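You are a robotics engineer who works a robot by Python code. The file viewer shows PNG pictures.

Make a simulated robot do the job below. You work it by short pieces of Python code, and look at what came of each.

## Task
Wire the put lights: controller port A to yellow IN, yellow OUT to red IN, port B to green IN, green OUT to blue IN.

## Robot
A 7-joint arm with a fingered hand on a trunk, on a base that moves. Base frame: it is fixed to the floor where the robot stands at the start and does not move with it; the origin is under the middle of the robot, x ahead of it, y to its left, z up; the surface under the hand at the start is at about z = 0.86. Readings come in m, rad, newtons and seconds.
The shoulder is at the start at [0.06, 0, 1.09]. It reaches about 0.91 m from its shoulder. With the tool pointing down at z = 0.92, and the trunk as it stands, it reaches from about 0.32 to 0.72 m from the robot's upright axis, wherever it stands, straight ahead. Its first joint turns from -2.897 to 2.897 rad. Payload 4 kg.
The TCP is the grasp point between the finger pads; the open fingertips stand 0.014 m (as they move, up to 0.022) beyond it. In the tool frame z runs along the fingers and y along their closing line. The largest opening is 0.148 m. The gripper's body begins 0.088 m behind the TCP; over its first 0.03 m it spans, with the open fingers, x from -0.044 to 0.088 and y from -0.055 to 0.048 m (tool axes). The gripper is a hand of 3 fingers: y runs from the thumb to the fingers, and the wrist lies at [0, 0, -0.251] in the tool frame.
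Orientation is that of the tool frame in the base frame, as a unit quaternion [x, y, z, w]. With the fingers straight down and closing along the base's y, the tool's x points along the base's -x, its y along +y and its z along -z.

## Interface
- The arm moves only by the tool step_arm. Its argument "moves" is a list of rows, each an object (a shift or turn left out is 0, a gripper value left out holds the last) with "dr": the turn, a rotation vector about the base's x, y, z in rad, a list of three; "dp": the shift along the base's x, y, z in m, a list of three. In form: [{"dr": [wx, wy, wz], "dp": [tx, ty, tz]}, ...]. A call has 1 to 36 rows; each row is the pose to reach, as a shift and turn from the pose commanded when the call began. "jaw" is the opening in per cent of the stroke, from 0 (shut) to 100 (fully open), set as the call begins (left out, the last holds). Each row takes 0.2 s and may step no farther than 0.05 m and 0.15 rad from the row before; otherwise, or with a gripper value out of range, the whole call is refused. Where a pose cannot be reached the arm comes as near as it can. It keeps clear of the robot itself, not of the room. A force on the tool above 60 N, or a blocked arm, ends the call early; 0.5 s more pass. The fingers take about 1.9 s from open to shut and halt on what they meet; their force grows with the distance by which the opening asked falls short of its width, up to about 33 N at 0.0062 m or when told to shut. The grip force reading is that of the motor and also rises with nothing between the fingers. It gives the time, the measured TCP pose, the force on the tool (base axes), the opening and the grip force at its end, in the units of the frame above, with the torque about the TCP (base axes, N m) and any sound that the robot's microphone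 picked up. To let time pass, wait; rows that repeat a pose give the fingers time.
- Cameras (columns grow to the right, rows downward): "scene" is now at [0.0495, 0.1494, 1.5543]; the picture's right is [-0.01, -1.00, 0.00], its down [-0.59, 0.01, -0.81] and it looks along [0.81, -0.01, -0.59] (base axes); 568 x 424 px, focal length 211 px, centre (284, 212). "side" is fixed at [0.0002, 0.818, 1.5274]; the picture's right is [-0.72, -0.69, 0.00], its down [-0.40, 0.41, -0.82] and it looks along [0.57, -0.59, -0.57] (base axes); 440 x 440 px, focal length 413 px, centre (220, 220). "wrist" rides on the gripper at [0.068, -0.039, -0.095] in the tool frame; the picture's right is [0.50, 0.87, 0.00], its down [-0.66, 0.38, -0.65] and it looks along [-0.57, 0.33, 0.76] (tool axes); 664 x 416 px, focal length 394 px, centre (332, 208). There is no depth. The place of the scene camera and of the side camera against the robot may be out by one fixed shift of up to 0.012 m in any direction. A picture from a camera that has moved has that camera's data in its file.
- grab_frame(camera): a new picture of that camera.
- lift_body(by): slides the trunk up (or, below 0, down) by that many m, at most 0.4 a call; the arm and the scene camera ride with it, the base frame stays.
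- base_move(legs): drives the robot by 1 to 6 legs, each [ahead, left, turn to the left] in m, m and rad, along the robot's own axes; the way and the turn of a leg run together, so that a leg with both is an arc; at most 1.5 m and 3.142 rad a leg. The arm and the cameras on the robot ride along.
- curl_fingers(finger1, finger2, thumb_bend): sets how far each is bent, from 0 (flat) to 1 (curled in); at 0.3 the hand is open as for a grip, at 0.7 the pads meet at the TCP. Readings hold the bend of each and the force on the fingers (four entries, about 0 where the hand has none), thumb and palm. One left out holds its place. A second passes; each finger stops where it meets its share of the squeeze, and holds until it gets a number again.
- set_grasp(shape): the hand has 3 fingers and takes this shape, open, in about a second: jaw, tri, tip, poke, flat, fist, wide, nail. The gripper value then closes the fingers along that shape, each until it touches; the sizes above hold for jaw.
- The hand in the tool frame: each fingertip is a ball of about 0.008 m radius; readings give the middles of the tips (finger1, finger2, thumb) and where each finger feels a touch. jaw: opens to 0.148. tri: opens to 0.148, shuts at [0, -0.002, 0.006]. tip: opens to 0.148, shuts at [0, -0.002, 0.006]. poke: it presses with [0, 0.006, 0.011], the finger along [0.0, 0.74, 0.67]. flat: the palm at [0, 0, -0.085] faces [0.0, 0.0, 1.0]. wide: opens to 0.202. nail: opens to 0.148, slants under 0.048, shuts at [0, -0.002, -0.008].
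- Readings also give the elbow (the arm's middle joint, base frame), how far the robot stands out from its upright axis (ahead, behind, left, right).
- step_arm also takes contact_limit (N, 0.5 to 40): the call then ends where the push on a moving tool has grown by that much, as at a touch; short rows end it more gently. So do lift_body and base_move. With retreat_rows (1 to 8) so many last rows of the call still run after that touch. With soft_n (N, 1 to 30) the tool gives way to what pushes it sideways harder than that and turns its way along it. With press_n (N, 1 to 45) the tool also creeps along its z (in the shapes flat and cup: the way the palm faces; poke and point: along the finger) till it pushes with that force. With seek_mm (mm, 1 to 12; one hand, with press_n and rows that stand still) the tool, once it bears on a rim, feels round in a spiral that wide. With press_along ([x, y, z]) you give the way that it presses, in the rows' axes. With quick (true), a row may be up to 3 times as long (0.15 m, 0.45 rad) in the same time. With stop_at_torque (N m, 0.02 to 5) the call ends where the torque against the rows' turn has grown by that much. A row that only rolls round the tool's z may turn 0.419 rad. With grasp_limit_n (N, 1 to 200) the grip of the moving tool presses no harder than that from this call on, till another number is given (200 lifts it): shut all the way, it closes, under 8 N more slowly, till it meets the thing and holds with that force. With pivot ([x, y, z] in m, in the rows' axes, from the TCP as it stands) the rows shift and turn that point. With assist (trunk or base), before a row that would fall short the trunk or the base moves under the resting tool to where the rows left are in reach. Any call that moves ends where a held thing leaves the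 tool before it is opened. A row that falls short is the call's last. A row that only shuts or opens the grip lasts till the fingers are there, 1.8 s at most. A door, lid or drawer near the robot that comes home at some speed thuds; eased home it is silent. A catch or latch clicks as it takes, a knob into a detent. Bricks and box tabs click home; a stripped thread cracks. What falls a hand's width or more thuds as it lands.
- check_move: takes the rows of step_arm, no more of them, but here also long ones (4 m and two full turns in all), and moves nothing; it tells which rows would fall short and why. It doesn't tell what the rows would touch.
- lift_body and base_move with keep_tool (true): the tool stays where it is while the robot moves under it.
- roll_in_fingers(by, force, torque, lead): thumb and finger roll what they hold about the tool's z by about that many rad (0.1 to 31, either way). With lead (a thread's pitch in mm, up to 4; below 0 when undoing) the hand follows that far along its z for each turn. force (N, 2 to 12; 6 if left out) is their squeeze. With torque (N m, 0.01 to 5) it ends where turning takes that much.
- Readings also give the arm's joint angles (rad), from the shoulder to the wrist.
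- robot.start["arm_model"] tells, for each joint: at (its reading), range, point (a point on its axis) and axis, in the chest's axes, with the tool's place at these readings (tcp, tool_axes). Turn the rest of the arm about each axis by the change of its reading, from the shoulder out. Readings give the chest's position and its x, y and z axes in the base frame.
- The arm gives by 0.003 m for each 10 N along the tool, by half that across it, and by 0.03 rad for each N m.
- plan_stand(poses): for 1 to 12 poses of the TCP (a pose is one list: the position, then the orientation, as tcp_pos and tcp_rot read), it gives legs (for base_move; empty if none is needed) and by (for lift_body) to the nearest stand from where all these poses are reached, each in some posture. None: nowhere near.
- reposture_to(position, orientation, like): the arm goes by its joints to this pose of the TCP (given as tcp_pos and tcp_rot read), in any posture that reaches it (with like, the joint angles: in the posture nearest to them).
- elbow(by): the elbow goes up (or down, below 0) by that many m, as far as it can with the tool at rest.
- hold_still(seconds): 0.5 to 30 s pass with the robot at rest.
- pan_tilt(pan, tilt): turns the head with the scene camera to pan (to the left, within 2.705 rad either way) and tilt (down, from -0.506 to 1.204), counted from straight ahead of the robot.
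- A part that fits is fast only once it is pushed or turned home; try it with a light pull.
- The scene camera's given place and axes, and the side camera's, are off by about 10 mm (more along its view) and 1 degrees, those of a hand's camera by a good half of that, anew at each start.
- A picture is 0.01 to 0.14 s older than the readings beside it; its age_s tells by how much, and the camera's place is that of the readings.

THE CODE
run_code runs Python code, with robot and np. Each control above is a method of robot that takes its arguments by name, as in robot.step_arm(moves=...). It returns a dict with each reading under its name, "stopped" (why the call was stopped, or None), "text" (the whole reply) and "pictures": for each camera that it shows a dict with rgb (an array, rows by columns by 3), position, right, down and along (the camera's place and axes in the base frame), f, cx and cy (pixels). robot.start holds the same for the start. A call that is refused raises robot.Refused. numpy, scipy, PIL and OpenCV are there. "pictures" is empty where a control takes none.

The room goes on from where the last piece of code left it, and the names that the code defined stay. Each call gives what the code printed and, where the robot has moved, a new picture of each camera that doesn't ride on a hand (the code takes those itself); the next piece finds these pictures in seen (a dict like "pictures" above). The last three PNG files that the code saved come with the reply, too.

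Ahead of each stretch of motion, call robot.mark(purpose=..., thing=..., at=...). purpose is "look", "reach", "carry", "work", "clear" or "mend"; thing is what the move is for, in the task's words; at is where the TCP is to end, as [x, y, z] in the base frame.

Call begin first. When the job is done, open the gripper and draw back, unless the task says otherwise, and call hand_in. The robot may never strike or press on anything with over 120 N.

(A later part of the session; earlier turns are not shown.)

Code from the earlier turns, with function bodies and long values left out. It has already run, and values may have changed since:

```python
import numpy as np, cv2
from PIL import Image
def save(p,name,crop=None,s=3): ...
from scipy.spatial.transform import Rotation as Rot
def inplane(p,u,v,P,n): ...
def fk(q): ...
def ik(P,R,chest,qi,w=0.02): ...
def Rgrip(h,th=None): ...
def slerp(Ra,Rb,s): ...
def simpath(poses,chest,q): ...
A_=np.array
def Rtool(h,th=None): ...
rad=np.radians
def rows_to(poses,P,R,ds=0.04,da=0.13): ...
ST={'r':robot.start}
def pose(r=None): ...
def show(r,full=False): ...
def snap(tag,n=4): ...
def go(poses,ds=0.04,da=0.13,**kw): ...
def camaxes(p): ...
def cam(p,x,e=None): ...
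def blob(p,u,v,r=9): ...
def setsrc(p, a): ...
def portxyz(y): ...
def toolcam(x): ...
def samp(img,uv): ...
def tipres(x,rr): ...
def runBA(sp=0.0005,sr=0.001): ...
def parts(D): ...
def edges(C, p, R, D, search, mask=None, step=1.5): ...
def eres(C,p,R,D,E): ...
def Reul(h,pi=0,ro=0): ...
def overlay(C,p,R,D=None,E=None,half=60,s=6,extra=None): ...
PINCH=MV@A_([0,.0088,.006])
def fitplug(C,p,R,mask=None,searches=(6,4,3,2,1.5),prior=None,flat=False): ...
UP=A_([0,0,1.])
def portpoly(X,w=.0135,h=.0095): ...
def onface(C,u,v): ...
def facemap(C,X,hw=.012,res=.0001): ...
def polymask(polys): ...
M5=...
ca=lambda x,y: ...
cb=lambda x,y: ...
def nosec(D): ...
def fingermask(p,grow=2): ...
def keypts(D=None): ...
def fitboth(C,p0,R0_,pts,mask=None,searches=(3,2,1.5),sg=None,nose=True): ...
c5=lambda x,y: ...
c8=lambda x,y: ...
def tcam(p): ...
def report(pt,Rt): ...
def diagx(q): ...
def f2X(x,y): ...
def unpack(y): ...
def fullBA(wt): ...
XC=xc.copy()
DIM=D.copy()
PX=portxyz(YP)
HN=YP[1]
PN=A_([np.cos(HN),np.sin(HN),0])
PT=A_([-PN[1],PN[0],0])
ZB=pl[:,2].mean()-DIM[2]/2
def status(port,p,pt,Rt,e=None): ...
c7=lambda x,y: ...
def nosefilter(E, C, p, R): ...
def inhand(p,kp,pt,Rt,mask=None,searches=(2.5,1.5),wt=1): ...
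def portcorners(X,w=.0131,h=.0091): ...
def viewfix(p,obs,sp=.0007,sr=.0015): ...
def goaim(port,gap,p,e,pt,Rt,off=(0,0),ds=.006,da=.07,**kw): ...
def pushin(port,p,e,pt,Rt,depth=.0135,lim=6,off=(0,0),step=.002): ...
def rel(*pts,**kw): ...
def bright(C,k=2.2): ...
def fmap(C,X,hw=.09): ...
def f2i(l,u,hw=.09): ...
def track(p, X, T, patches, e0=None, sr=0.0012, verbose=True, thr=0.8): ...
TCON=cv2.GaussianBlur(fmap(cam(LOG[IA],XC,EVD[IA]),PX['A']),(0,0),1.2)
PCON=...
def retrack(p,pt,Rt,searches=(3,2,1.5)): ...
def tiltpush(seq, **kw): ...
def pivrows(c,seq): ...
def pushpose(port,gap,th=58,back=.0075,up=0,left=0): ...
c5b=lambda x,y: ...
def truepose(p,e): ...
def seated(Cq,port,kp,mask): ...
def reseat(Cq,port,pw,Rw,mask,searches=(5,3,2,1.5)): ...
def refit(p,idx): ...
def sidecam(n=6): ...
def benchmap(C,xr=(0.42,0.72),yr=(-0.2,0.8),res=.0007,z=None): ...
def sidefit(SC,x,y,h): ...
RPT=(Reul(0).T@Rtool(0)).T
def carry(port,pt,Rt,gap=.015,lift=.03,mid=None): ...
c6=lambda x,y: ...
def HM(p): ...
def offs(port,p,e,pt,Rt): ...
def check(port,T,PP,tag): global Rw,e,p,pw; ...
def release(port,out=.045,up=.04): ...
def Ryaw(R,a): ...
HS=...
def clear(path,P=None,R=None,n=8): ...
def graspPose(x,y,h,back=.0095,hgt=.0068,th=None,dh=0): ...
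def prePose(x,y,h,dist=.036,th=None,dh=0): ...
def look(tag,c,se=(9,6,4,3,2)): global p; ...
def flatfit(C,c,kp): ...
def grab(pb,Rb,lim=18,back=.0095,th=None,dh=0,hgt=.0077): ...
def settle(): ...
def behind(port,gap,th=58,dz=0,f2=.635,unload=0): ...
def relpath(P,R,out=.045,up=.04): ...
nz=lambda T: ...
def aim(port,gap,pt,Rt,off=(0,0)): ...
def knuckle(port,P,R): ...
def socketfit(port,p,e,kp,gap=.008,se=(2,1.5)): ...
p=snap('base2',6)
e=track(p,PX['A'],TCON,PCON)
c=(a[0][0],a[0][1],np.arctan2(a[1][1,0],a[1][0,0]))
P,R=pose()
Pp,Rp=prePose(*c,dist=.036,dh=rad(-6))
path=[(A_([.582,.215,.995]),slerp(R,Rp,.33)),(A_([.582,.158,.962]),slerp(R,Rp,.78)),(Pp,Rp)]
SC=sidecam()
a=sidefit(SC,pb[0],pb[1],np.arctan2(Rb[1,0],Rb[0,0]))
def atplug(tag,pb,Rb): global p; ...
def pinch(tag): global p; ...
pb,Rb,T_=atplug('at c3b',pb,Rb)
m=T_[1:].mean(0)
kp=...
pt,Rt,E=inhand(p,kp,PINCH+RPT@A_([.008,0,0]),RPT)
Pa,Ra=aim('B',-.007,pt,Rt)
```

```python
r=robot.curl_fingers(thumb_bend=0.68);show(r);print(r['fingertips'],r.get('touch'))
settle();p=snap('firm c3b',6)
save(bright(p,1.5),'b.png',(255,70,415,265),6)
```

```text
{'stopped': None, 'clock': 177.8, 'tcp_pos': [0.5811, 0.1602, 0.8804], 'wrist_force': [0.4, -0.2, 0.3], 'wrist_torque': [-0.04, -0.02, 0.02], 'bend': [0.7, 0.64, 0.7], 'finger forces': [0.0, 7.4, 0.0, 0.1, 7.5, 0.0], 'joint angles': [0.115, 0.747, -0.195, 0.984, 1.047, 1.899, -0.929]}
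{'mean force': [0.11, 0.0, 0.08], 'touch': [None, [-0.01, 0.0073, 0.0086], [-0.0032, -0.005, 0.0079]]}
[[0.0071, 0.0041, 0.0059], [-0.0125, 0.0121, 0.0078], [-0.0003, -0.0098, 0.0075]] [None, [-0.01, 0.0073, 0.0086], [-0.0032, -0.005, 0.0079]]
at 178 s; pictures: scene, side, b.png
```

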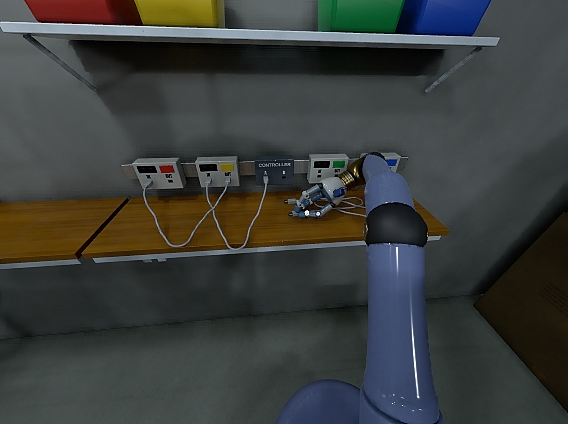

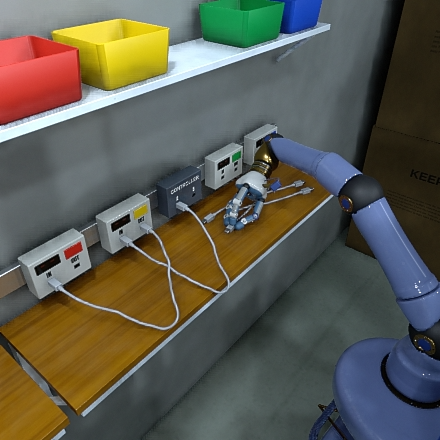

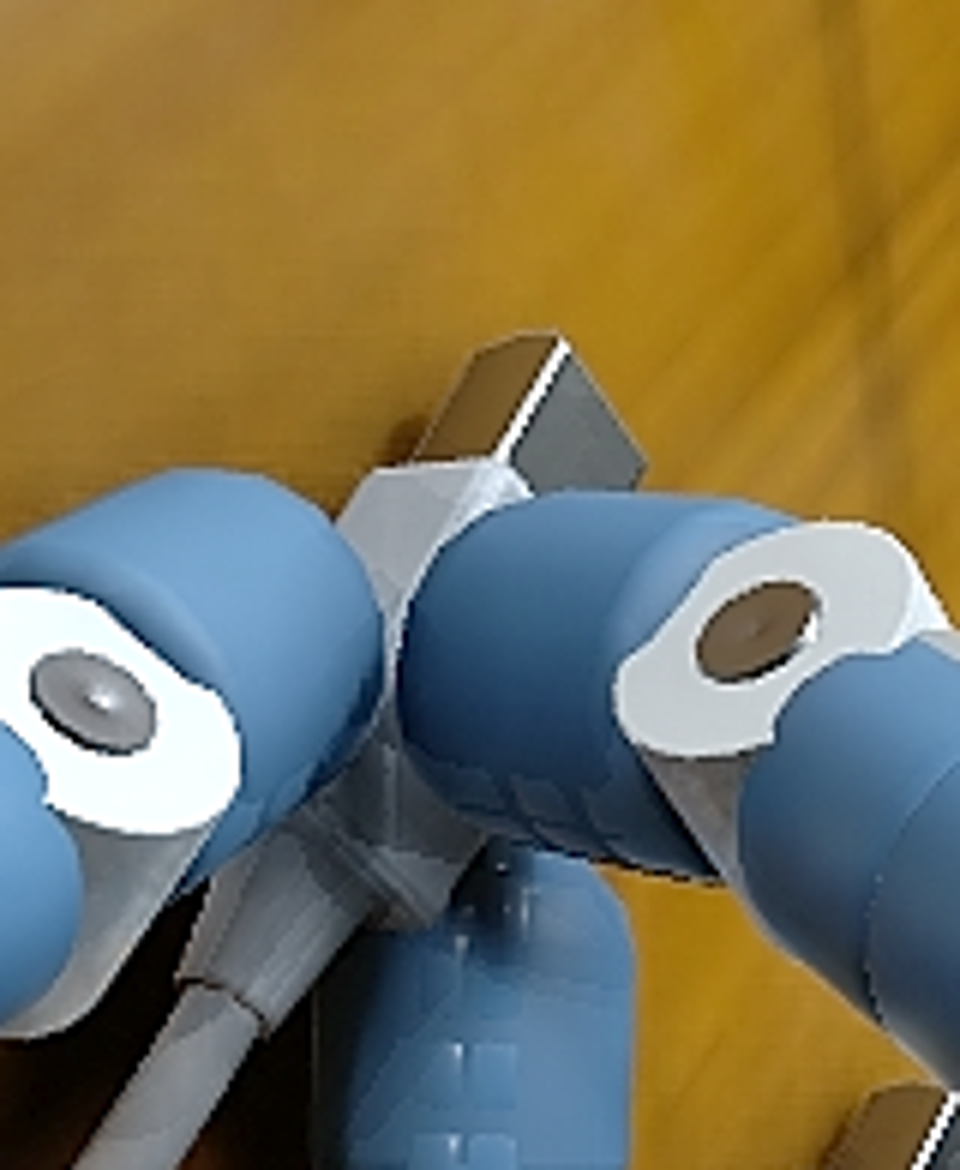

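```python
kp={k:c6(*v) for k,v in dict(ntl=(567,345),nbl=(472,355),ntr=(648,468),ftl=(497,463),fbl=(375,470),rtl=(308,806),rtr=(428,924),boot=(222,1008)).items()}
pt,Rt,E=inhand(p,kp,pt,Rt)
P,R=pose();Pa,Ra=aim('B',.015,pt,Rt);print(Pa)
mid=[(A_([.58,.178,.945]),slerp(R,Ra,.4)),(A_([.596,.198,.96]),slerp(R,Ra,.8))]
path=carry('B',pt,Rt,mid=mid);clear(path,P,R)
robot.mark(purpose='carry',thing='plug to port B',at=Pa.tolist())
r=go(path,ds=.028,da=.11);print(r['fingertips'],r.get('touch'))
settle();p=snap('pre B',8)
save(p,'a.png',None,2)
save(bright(p,1.5),'b.png',(255,70,415,265),6)
e=track(p,PX['A'],TCON,PCON)
Image.fromarray(np.hstack([nz(fmap(cam(p,XC,e),PX['B'])),nz(TCON)])).save('c.png')
```

```text
corner res [[0.0, -0.1], [1.1, -0.2], [-0.1, -0.6], [0.9, -0.3], [-0.7, 0.0], [-0.4, -0.9], [0.4, 2.3], [-0.3, 0.3]]
plug in V [0.0024 0.002  0.015 ] yaw,pitch,roll deg [ 4.2529 -0.7326  1.3647] nose V [ 0.0006 -0.0114  0.0358]
  tip in plug frame [-0.0019  0.0029  0.0134]
  tip in plug frame [-0.0086 -0.0136  0.0019]
  tip in plug frame [-0.0072  0.0114  0.0011]
  touch [-0.0076 -0.0083  0.0011]
  touch [-0.0073  0.0058  0.0009]
[0.6293 0.2112 0.9538]
every row is in reach
fingertips at the last pose, as now bent (base frame): [[0.638, 0.213, 0.958], [0.632, 0.195, 0.946], [0.631, 0.221, 0.946]]
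clearance mm {'cam': 95, 'body': 40, 'flange': 49, 'wrist': 29, 'k_th': 79, 'k_f1': 43, 'k_f2': 45, 'k2_f1': 30, 'k2_th': 54, 'k2_f2': 59}
{'stopped': None, 'clock': 182.3, 'tcp_pos': [0.6281, 0.2121, 0.9537], 'wrist_force': [-0.7, 0.8, 0.6], 'wrist_torque': [0.0, -0.03, 0.01], 'bend': [0.7, 0.64, 0.7], 'finger forces': [0.0, 7.2, 0.1, 0.0, 7.4, 0.1], 'joint angles': [-0.25, 0.073, 0.133, 1.754, -0.792, 0.475, 1.958]}
{'touch': [None, [-0.0114, 0.0074, 0.0076], [-0.0031, -0.0049, 0.0073]], "joints allow a turn about the tool's z of": [1.047, -4.887]}
[[0.0071, 0.0041, 0.0059], [-0.0141, 0.0128, 0.0082], [-0.0003, -0.0098, 0.0075]] [None, [-0.0114, 0.0074, 0.0076], [-0.0031, -0.0049, 0.0073]]
Traceback (most recent call last):
  File "code136", line 11, in <module>
    e=track(p,PX['A'],TCON,PCON)
  File "code40", line 20, in track
    s=least_squares(f,e,x_scale=.001,loss='soft_l1',f_scale=2);e=s.x
  File "code40", line 19, in <lambda>
    f=lambda e:np.r_[np.concatenate([(proj(cam(p,XC,e),Xp)-u)/s_ for Xp,u,s_ in obs]),e[:3]/.001,e[3:]/sr]
                     ~~~~~~~~~~~~~~^^^^^^^^^^^^^^^^^^^^^^^^^^^^^^^^^^^^^^^^^^^^^^^^^^
ValueError: need at least one array to concatenate
at 183 s; pictures: scene, side, a.png, b.png
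```

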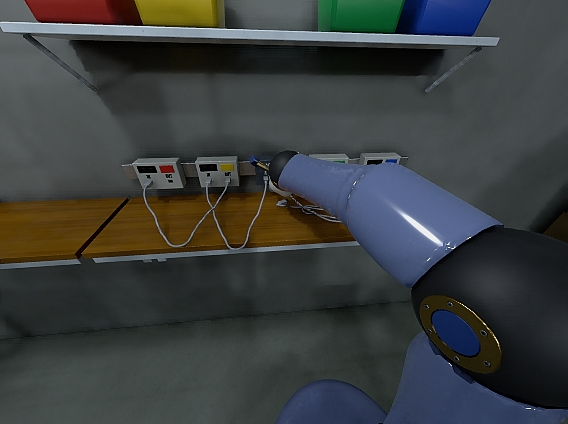

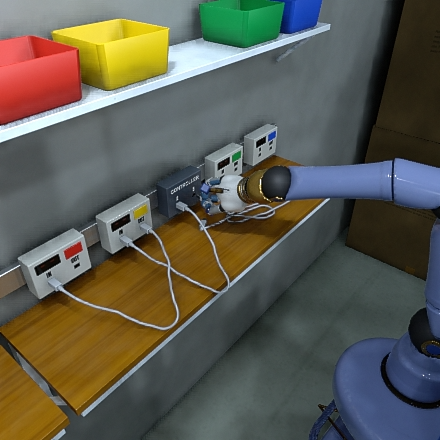

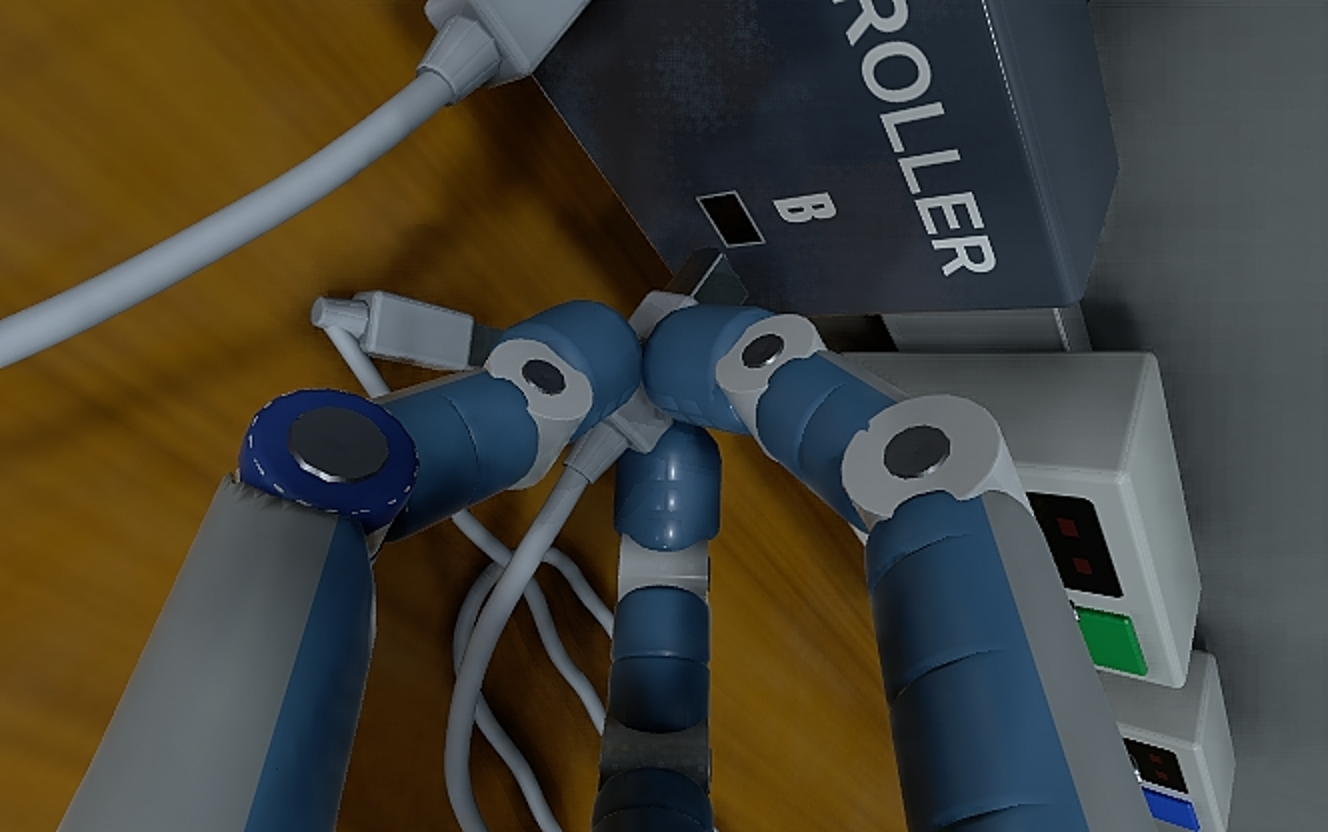

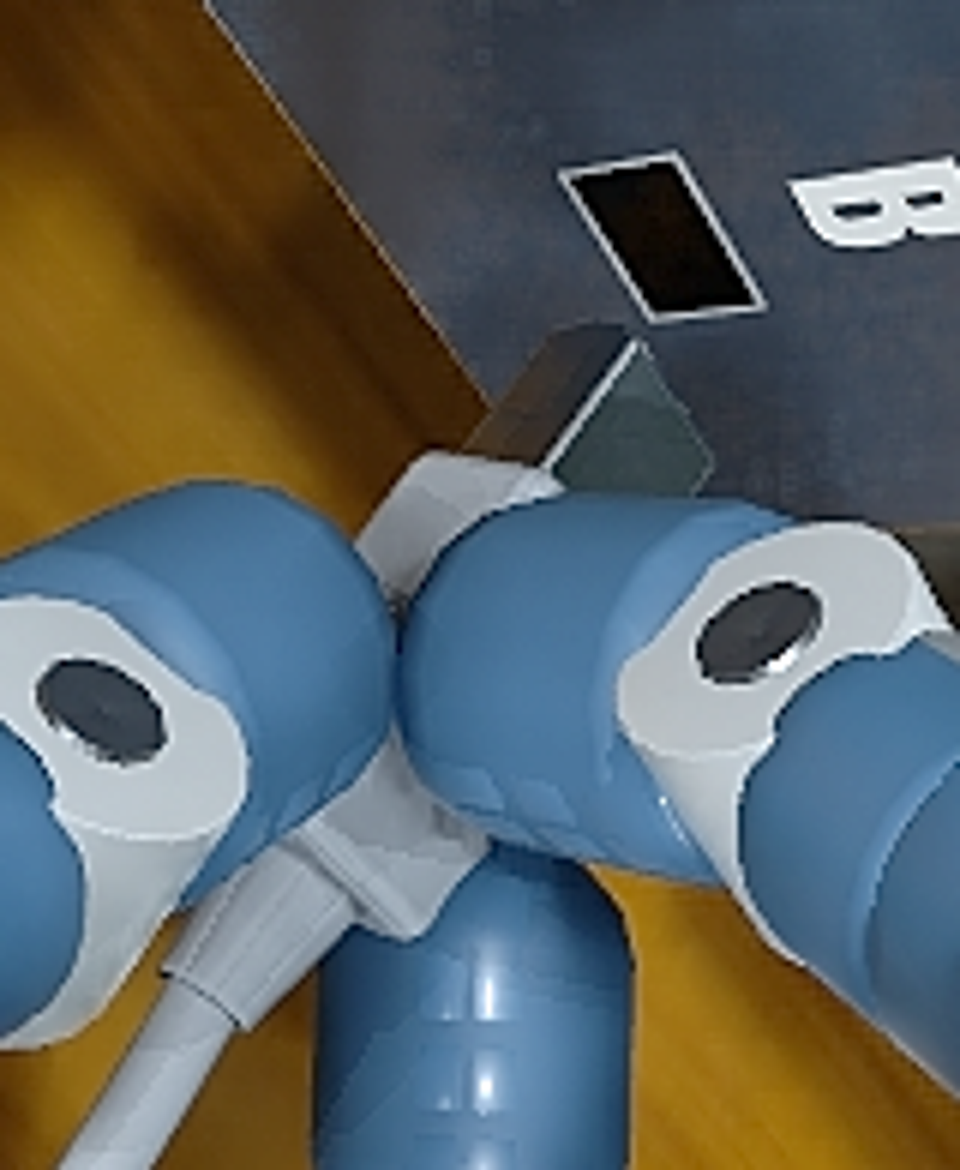

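```python
e=track(p,PX['B'],TCON,PCON[6:])
TB=cv2.GaussianBlur(fmap(cam(p,XC,e),PX['B']),(0,0),1.2)
PB=[(.006,.0045,.004,.003),(-.006,.0045,.004,.003),(.006,-.0045,.004,.003),(0,.0185,.006,.009),(.02,.0455,.006,.008),(.008,.0455,.007,.008),(-.004,.0455,.007,.008),(-.015,.0455,.007,.008)]
Image.fromarray(np.hstack([nz(TB),nz(TCON)])).save('c.png')
kp={k:c6(*v) for k,v in dict(ntl=(640,343),nbl=(548,338),ntr=(716,470),ftl=(545,468),fbl=(424,455),rtl=(300,825),rtr=(415,935),boot=(202,1000)).items()}
pt,Rt,E=inhand(p,kp,pt,Rt)
o=offs('B',p,e,pt,Rt)
Image.fromarray(overlay(bright(tcam(p),1.5),pt,Rt,E=E,half=70)).save('a.png')
PITCH=0;print('knuckle at in=6 (face)',knuckle('B',*aim('B',-.006,pt,Rt))+3)
```

```text
track [0.99, 0.99, 0.98] e [-0.0005 -0.0008  0.0001 -0.      0.     -0.    ] res [ 0.2  0.2  0.1 -0.2 -0.4  0.1]
corner res [[-0.3, -0.0], [0.9, -0.8], [0.1, -1.3], [0.5, 0.8], [0.2, -0.6], [-0.3, -0.9], [1.2, 2.1], [0.2, 0.5]]
plug in V [0.0026 0.0003 0.0141] yaw,pitch,roll deg [  5.8009 -11.8777   3.0869] nose V [ 0.0001 -0.0168  0.0319]
  tip in plug frame [0.0002 0.0034 0.0116]
  tip in plug frame [-0.0096 -0.0146  0.0012]
  tip in plug frame [-0.0071  0.0117  0.0002]
  touch [-0.0097 -0.0086  0.0009]
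  touch [-0.0077  0.0061  0.0008]
nose-port mm (in, left, up) [-16.92   1.     6.67] yaw,pitch,roll [  2.  -11.3   1.7]
knuckle at in=6 (face) 2.9
at 183 s; pictures: c.png, a.png
```

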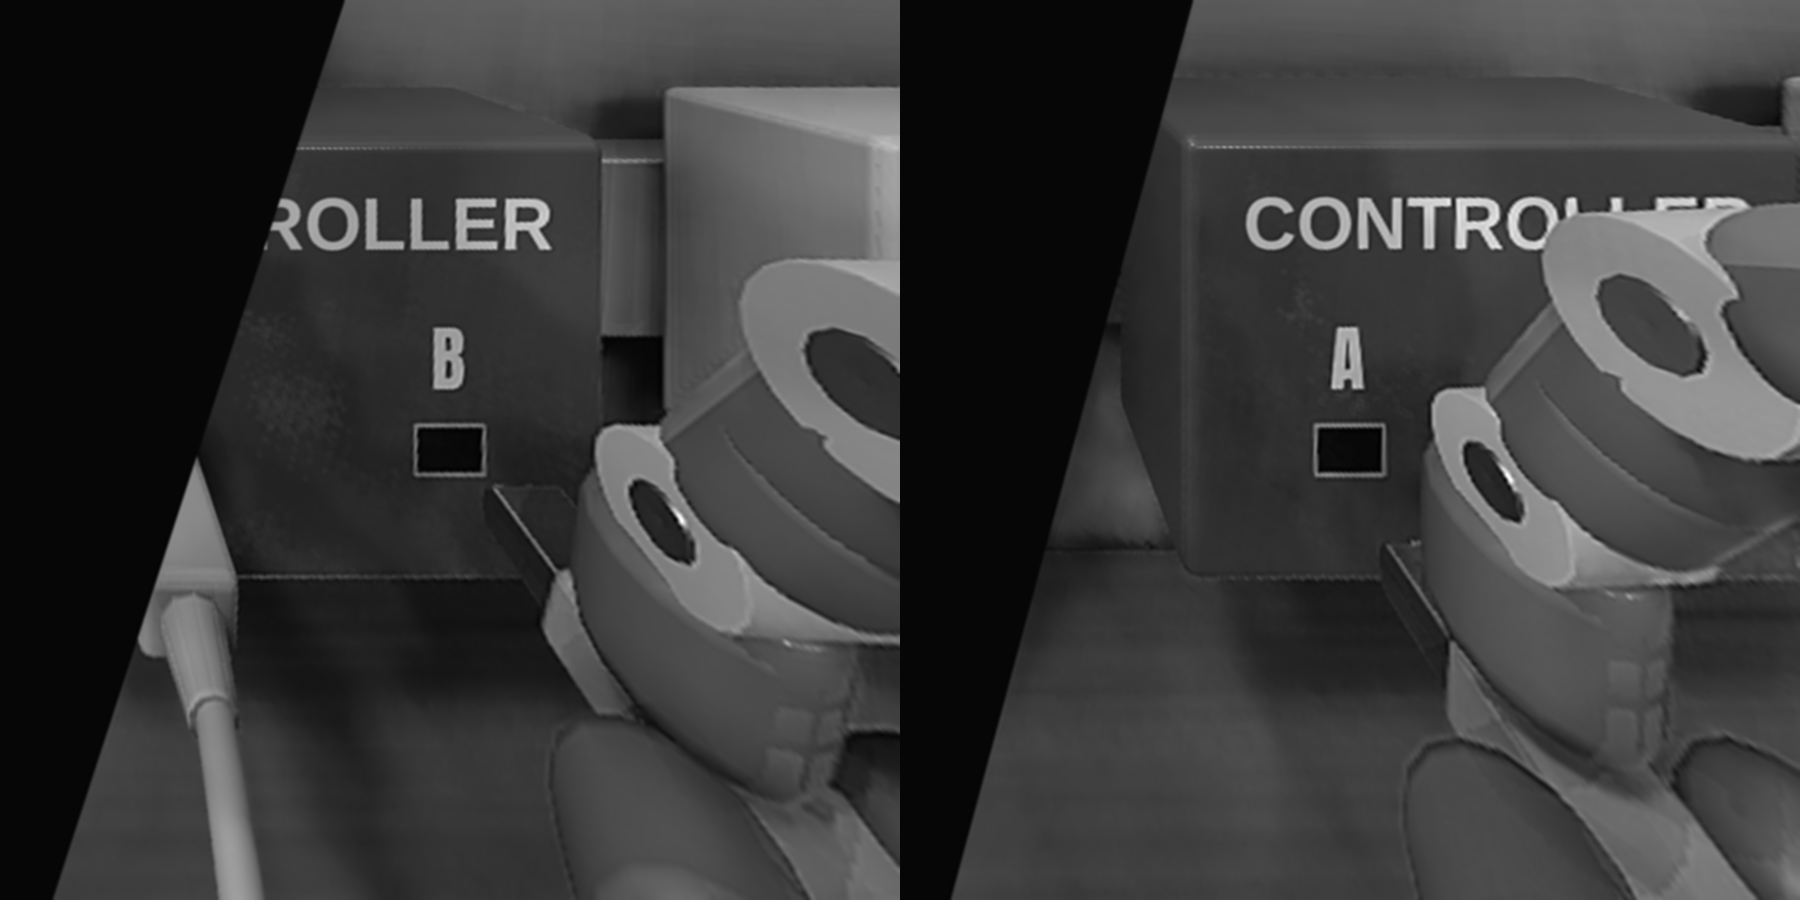

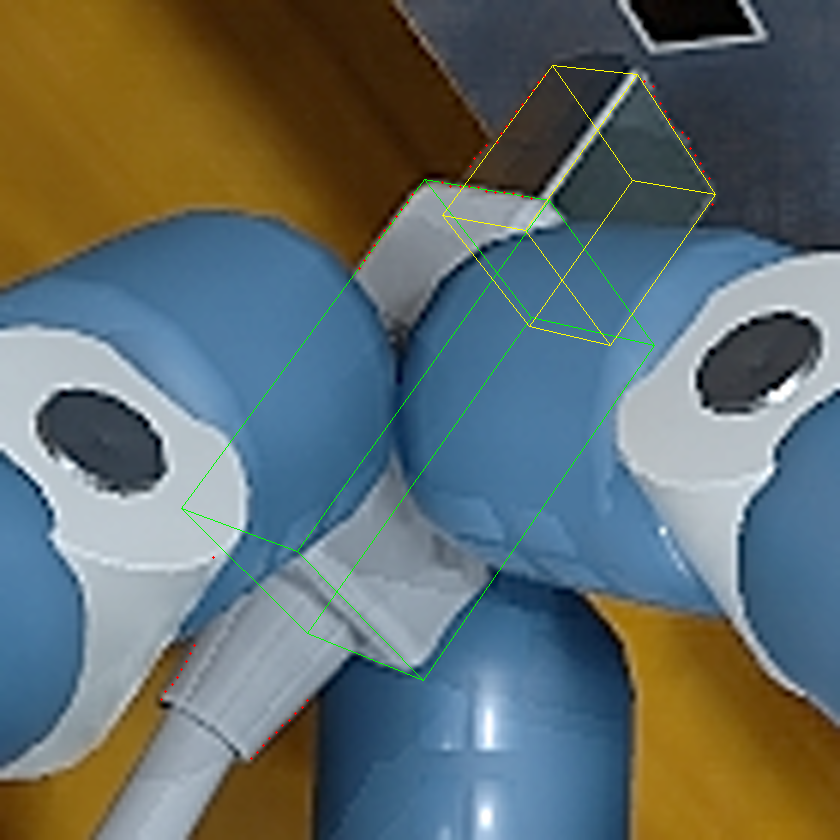

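```python
pt,Rt,E=inhand(p,kp,pt,Rt,wt=6)
PITCH=-3;print('knuckle at in=6 (face)',knuckle('B',*aim('B',-.006,pt,Rt))+3)
robot.mark(purpose='carry',thing='plug to port B',at=aim('B',.004,pt,Rt)[0].tolist())
r=goaim('B',.004,p,e,pt,Rt,off=(.0002,0),ds=.005,da=.05);print(r['fingertips'],r.get('touch'))
settle();p=snap('near B',8);e=track(p,PX['B'],TB,PB)
save(bright(p,1.5),'b.png',(255,70,415,265),6)
o=offs('B',p,e,pt,Rt)
```

```text
corner res [[-0.4, 0.0], [1.0, -1.2], [0.0, -2.0], [0.2, 1.3], [0.4, -0.8], [-0.2, -0.3], [1.2, 1.4], [0.8, -0.1]]
plug in V [0.0035 0.0008 0.0157] yaw,pitch,roll deg [  7.1682 -13.3385   3.3922] nose V [ 0.0005 -0.0167  0.033 ]
  tip in plug frame [-0.      0.0047  0.013 ]
  tip in plug frame [-0.0106 -0.0132  0.003 ]
  tip in plug frame [-0.0074  0.013   0.0017]
  touch [-0.0105 -0.0072  0.0027]
  touch [-0.0082  0.0075  0.0023]
knuckle at in=6 (face) 4.6
{'stopped': None, 'clock': 183.8, 'tcp_pos': [0.641, 0.2155, 0.9544], 'wrist_force': [0.3, -0.2, 0.7], 'wrist_torque': [0.0, -0.01, 0.01], 'bend': [0.7, 0.64, 0.7], 'finger forces': [0.4, 7.3, 0.0, 0.1, 7.1, 0.0], 'joint angles': [-0.248, 0.204, 0.173, 1.492, -0.613, 0.773, 1.751]}
{'touch': [[0.0065, -0.0006, 0.0119], [-0.0105, 0.0094, 0.0081], [-0.0028, -0.0054, 0.0073]], "joints allow a turn about the tool's z of": [1.222, -4.887]}
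[[0.0071, 0.0041, 0.0059], [-0.0141, 0.0128, 0.0082], [-0.0003, -0.0098, 0.0075]] [[0.0065, -0.0006, 0.0119], [-0.0105, 0.0094, 0.0081], [-0.0028, -0.0054, 0.0073]]
track [0.95, 0.96, 0.81, 0.99, 0.99, 0.99, 0.99, 0.99] e [ 0.0003 -0.0009 -0.0011 -0.0001 -0.0009 -0.    ] res [ 0.1 -1.   1.   0.1  0.3 -0.6 -0.1  0.6 -0.8 -0.1 -0.4  0.1  0.1  0.4  0.2  0.3]
nose-port mm (in, left, up) [-3.56  0.34 -0.46] yaw,pitch,roll [ 0.2 -2.8  0.1]
at 185 s; pictures: scene, side, b.png
```

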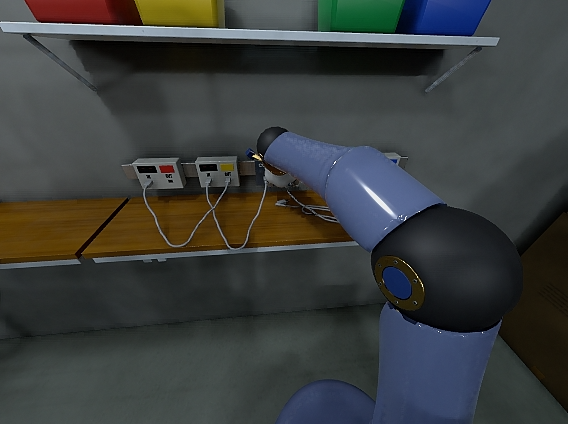

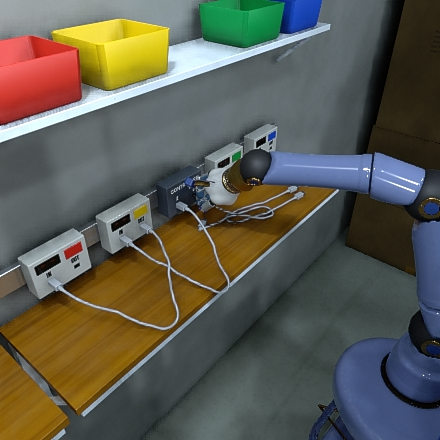

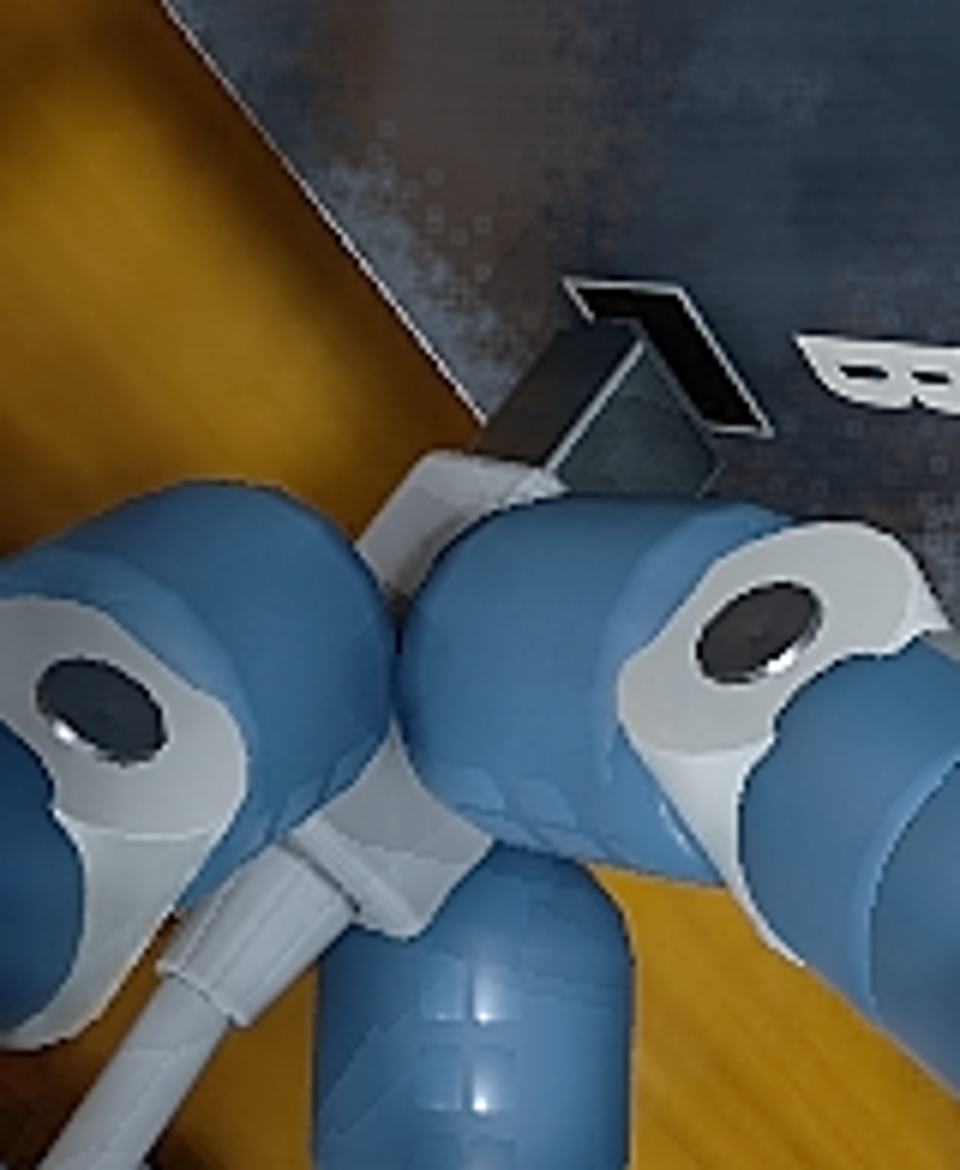

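```python
kp={k:c6(*v) for k,v in dict(ntl=(646,343),nbl=(555,337),ntr=(722,468),ftl=(548,468),fbl=(426,455),rtl=(297,824),rtr=(413,935),boot=(198,997)).items()}
pt,Rt,E=inhand(p,kp,pt,Rt,wt=6)
o=offs('B',p,e,pt,Rt)
Image.fromarray(overlay(bright(tcam(p),1.5),pt,Rt,E=E,half=70)).save('a.png')
P,R=truepose(p,e);C=cam(p,XC,e);ray=P+R@(pt+Rt@keypts()['nose'])-C['position'];ray/=np.linalg.norm(ray);print('ray',ray@PN,ray@PT,ray@UP, 'knuckle',knuckle('B',P,R)+3)
```

```text
corner res [[-0.6, 0.1], [0.8, -1.2], [-0.1, -1.5], [0.1, 1.3], [0.8, -1.1], [-0.2, -0.4], [1.2, 1.2], [1.0, -0.2]]
plug in V [0.0035 0.0008 0.0158] yaw,pitch,roll deg [  7.1031 -14.3888   3.1003] nose V [ 0.0006 -0.0171  0.0328]
  tip in plug frame [0.0001 0.0047 0.013 ]
  tip in plug frame [-0.0106 -0.0132  0.0032]
  tip in plug frame [-0.0074  0.0131  0.0019]
  touch [0.0026 0.0076 0.0064]
  touch [-0.0091 -0.0085  0.0039]
  touch [-0.0082  0.0081  0.0025]
nose-port mm (in, left, up) [-3.47  0.3  -0.04] yaw,pitch,roll [ 0.2 -3.9 -0.2]
ray 0.44457934670090254 -0.588375719213429 -0.6753985619817965 knuckle 14.1
at 185 s; pictures: a.png
```

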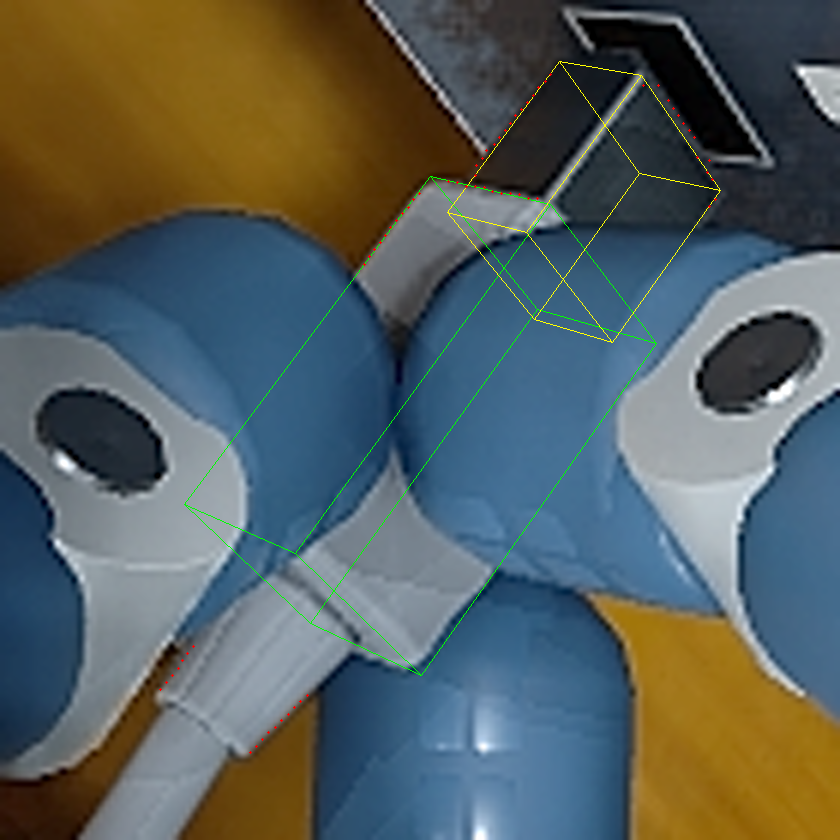

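```python
robot.mark(purpose='work',thing='plug into port B',at=(pose()[0]+PN*.01).tolist())
r=rel((1.5,0,0),(3,0,.1),(4.3,0,.2),(5.5,0,.3),contact_limit=3)
p=snap('in B',4);e=track(p,PX['B'],TB,PB);o=offs('B',p,e,pt,Rt)
if o[0]>.8 and abs(r['wrist_force'][0])<3:
    dl=-np.clip(o[1],-1,1)*.6;du=2.3-np.clip(o[2],-1,1)*.6
    r=tiltpush([(1.5,dl,du*.4,.8),(3,dl,du*.8,2),(5,dl,du,3.5),(7.2,dl,du,4.5)],contact_limit=7.5);print(r['fingertips'],r.get('touch'),r.get('heard'))
    p=snap('in B2',6);e=track(p,PX['B'],TB,PB)
save(bright(p,1.5),'b.png',(255,70,415,265),6)
print('knuckle',knuckle('B',*truepose(p,e))+3)
```

```text
{'stopped': "stopped in row 4: the force on the tool changed by as much as was asked; the commanded pose now lies on the row's line, as far along as the tool got", 'clock': 186.6, 'tcp_pos': [0.6477, 0.2156, 0.9543], 'wrist_force': [-1.8, -1.1, 0.5], 'wrist_torque': [0.0, 0.0, 0.0], 'bend': [0.7, 0.63, 0.7], 'finger forces': [0.6, 7.1, 0.1, 0.0, 7.3, 0.0], 'joint angles': [-0.248, 0.22, 0.171, 1.471, -0.611, 0.775, 1.745]}
{'touch': [[0.0053, 0.0009, 0.0132], [-0.0107, 0.0075, 0.0086], [-0.0025, -0.0046, 0.0072]], "joints allow a turn about the tool's z of": [1.396, -4.887], 'stopped in row 4': "the force on the tool changed by as much as was asked; the commanded pose now lies on the row's line, as far along as the tool got"}
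track [0.71, 0.63, 0.65, 0.99, 0.99, 0.99, 0.99, 0.99] e [-0.0013 -0.0005 -0.0005 -0.0001 -0.0001 -0.0001] res [ 0.2  0.  -0.1 -0.1 -0.1 -0.   0.1  0.2 -0.   0.1]
nose-port mm (in, left, up) [1.67 0.39 0.37] yaw,pitch,roll [ 0.2 -3.8 -0.2]
{'stopped': None, 'clock': 187.8, 'tcp_pos': [0.6513, 0.2172, 0.9578], 'wrist_force': [-5.5, -1.5, -1.4], 'wrist_torque': [0.0, 0.07, -0.03], 'bend': [0.7, 0.63, 0.7], 'finger forces': [0.0, 7.4, 0.0, 0.0, 6.8, 0.1], 'joint angles': [-0.272, 0.197, 0.147, 1.532, -0.703, 0.686, 1.848]}
{'touch': [None, [-0.0118, 0.0079, 0.008], [-0.0035, -0.0054, 0.0073]], "joints allow a turn about the tool's z of": [1.222, -5.061]}
[[0.0071, 0.0041, 0.0059], [-0.0145, 0.0118, 0.0091], [-0.0001, -0.0085, 0.0066]] [None, [-0.0118, 0.0079, 0.008], [-0.0035, -0.0054, 0.0073]] None
track [0.74, 0.28, 0.66, 0.55, 1.0, 0.99, 0.98, 0.98] e [-0.0006 -0.0016 -0.0005  0.0002  0.     -0.    ] res [ 0.2  0.2 -0.   0.   0.   0.1 -0.3 -0.3]
knuckle 7.1
at 188 s; pictures: scene, side, b.png
```

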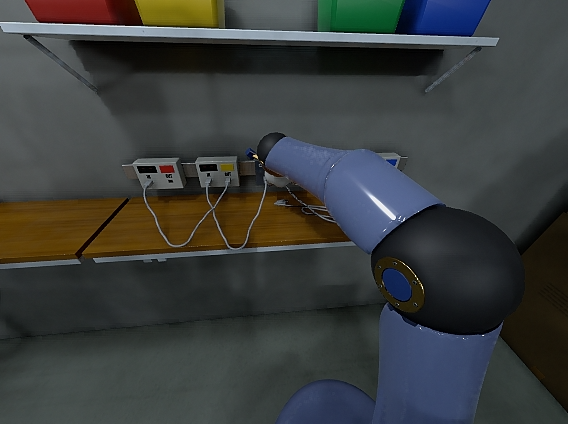

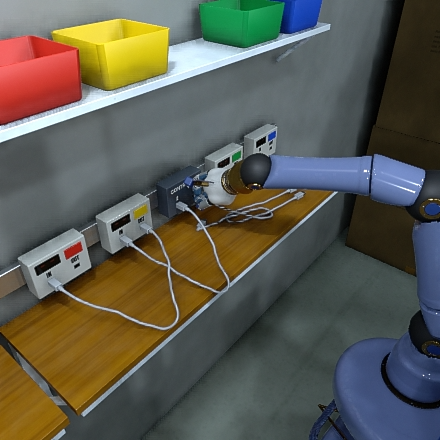

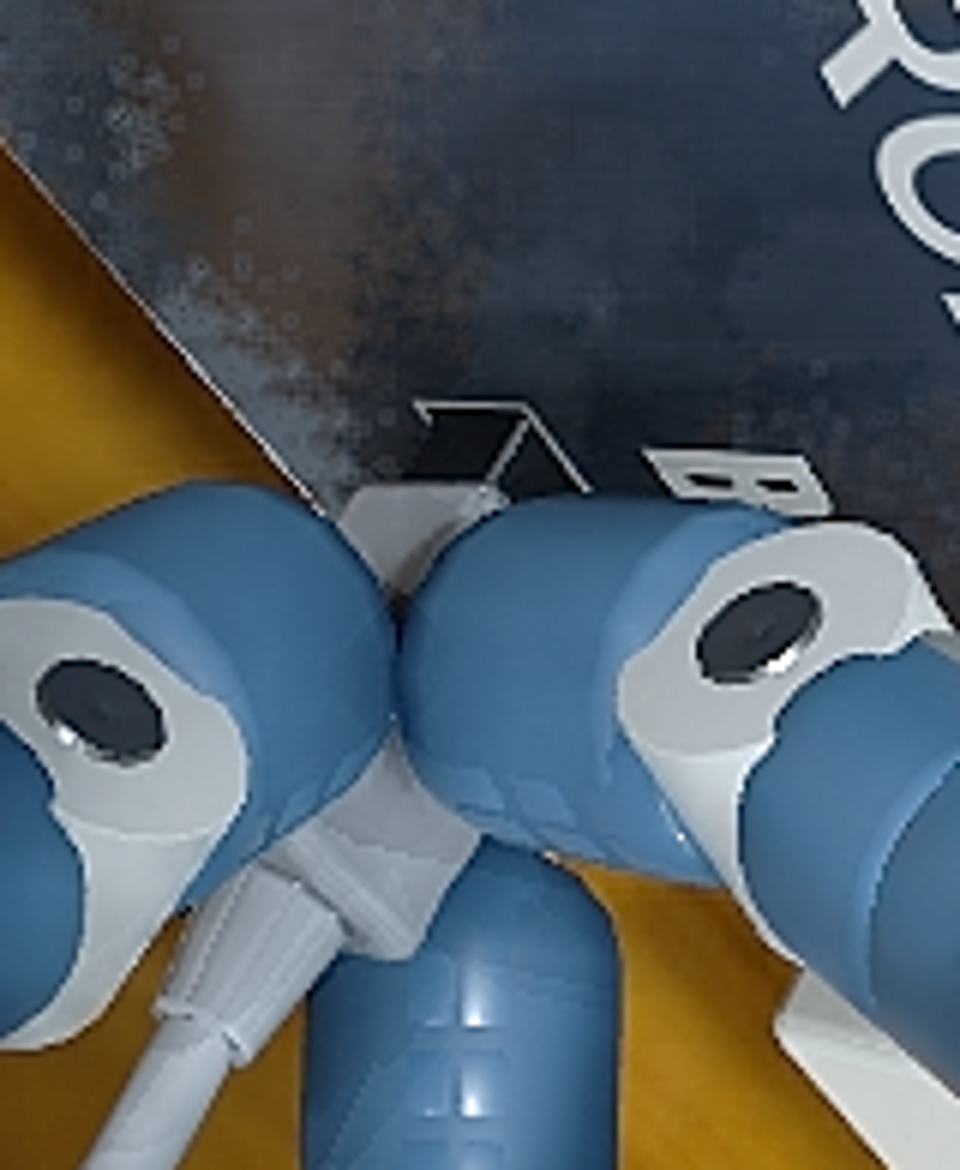

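```python
kp={k:c6(*v) for k,v in dict(ftl=(487,490),fbl=(358,489),rtl=(277,840),rtr=(408,955),boot=(196,1037)).items()}
pw,Rw=socketfit('B',p,e,kp)
```

```text
[-0.2 -0.2  0.3 -0.2  0.9 -0.2  0.3  1.4  0.8 -0. ]
nose in,left,up [ 4.4 -0.1  0.2] ypr [-0.9012  2.0758 -1.7814]
plug in V [0.0037 0.0039 0.0152] yaw,pitch,roll deg [ 6.634  -4.043   1.6774] nose V [ 0.0009 -0.0106  0.0352]
  tip in plug frame [0.     0.0043 0.0151]
  tip in plug frame [-0.0081 -0.0128  0.0019]
  tip in plug frame [-0.0059  0.012   0.0043]
  touch [-0.0082 -0.008   0.0026]
  touch [-0.0067  0.0076  0.0029]
at 188 s; pictures: a.png
```

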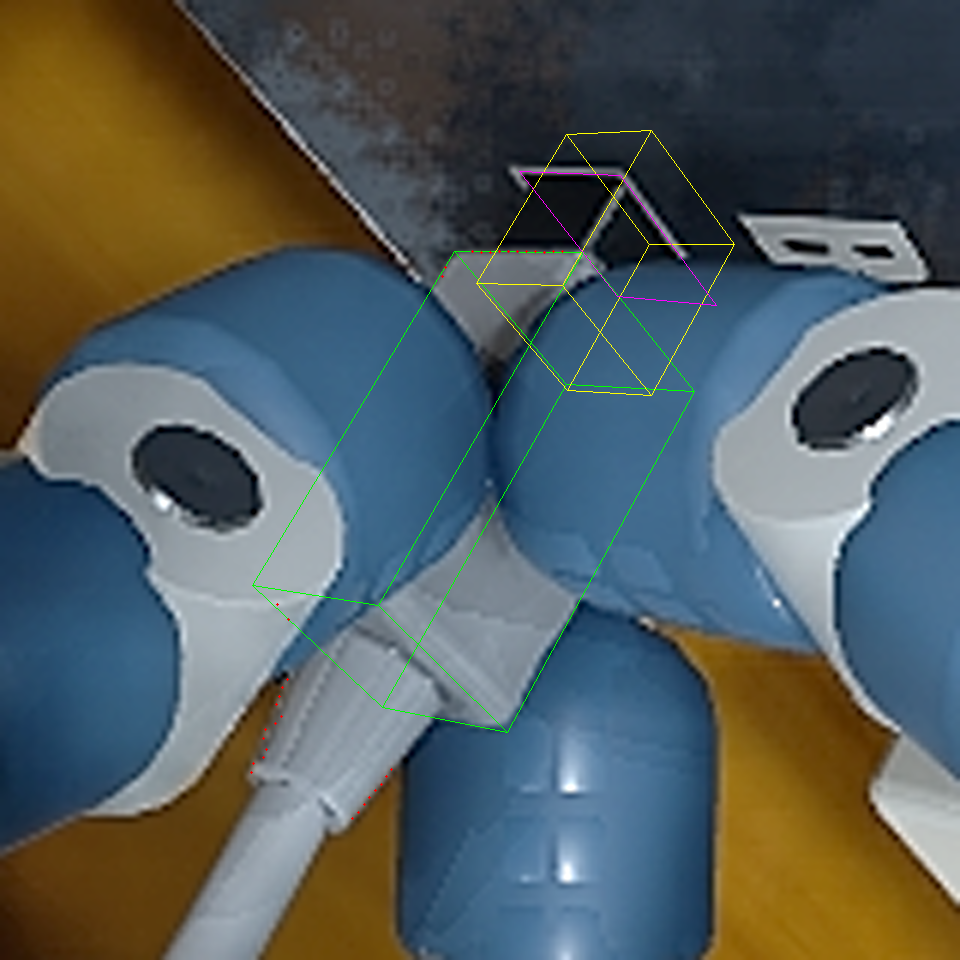

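```python
r=tiltpush([(1,-.7,-1,.5),(2.5,-.8,-1.2,1.5),(3.8,-.8,-1.2,2.5)],contact_limit=4);print(r['fingertips'],r.get('touch'),r.get('heard'))
p=snap('in B3',6);e=track(p,PX['B'],TB,PB)
save(bright(p,1.5),'b.png',(255,70,415,265),6)
print('knuckle',knuckle('B',*truepose(p,e))+3)
pw,Rw=PX['B']-PN*(.005+DIM[0]/2),Reul(HN);Cq=cam(p,XC,e);pw,Rw,E=reseat(Cq,'B',pw,Rw,HM(p),(4,3,2,1.5))
Image.fromarray(overlay(bright(Cq,1.4),pw,Rw,E=E,half=80,s=6,extra=[portcorners(PX['B'])])).save('a.png')
```

```text
{'stopped': None, 'clock': 188.8, 'tcp_pos': [0.6527, 0.2156, 0.9551], 'wrist_force': [-7.7, -0.6, 0.9], 'wrist_torque': [-0.02, 0.05, -0.04], 'bend': [0.7, 0.63, 0.7], 'finger forces': [0.0, 7.5, 0.0, 0.0, 7.2, 0.1], 'joint angles': [-0.291, 0.19, 0.124, 1.574, -0.778, 0.632, 1.934]}
{'touch': [None, [-0.0127, 0.0071, 0.0072], [-0.0033, -0.0042, 0.0075]], "joints allow a turn about the tool's z of": [1.047, -5.061]}
[[0.0071, 0.0041, 0.0059], [-0.0146, 0.0125, 0.009], [0.0004, -0.0093, 0.006]] [None, [-0.0127, 0.0071, 0.0072], [-0.0033, -0.0042, 0.0075]] None
track [0.72, 0.12, 0.66, 0.13, 1.0, 0.99, 0.98, 0.98] e [ 0.0006  0.0001  0.0004  0.0002  0.     -0.0001] res [ 0.3 -0.2  0.1  0.  -0.   0.2 -0.3 -0.1]
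knuckle 5.9
nose in,left,up [ 6.7 -0.3  0. ] body gap 4.4 [-0.1912 -1.2326 -0.2232] 0.1961589498672094
at 189 s; pictures: scene, side, b.png, a.png
```

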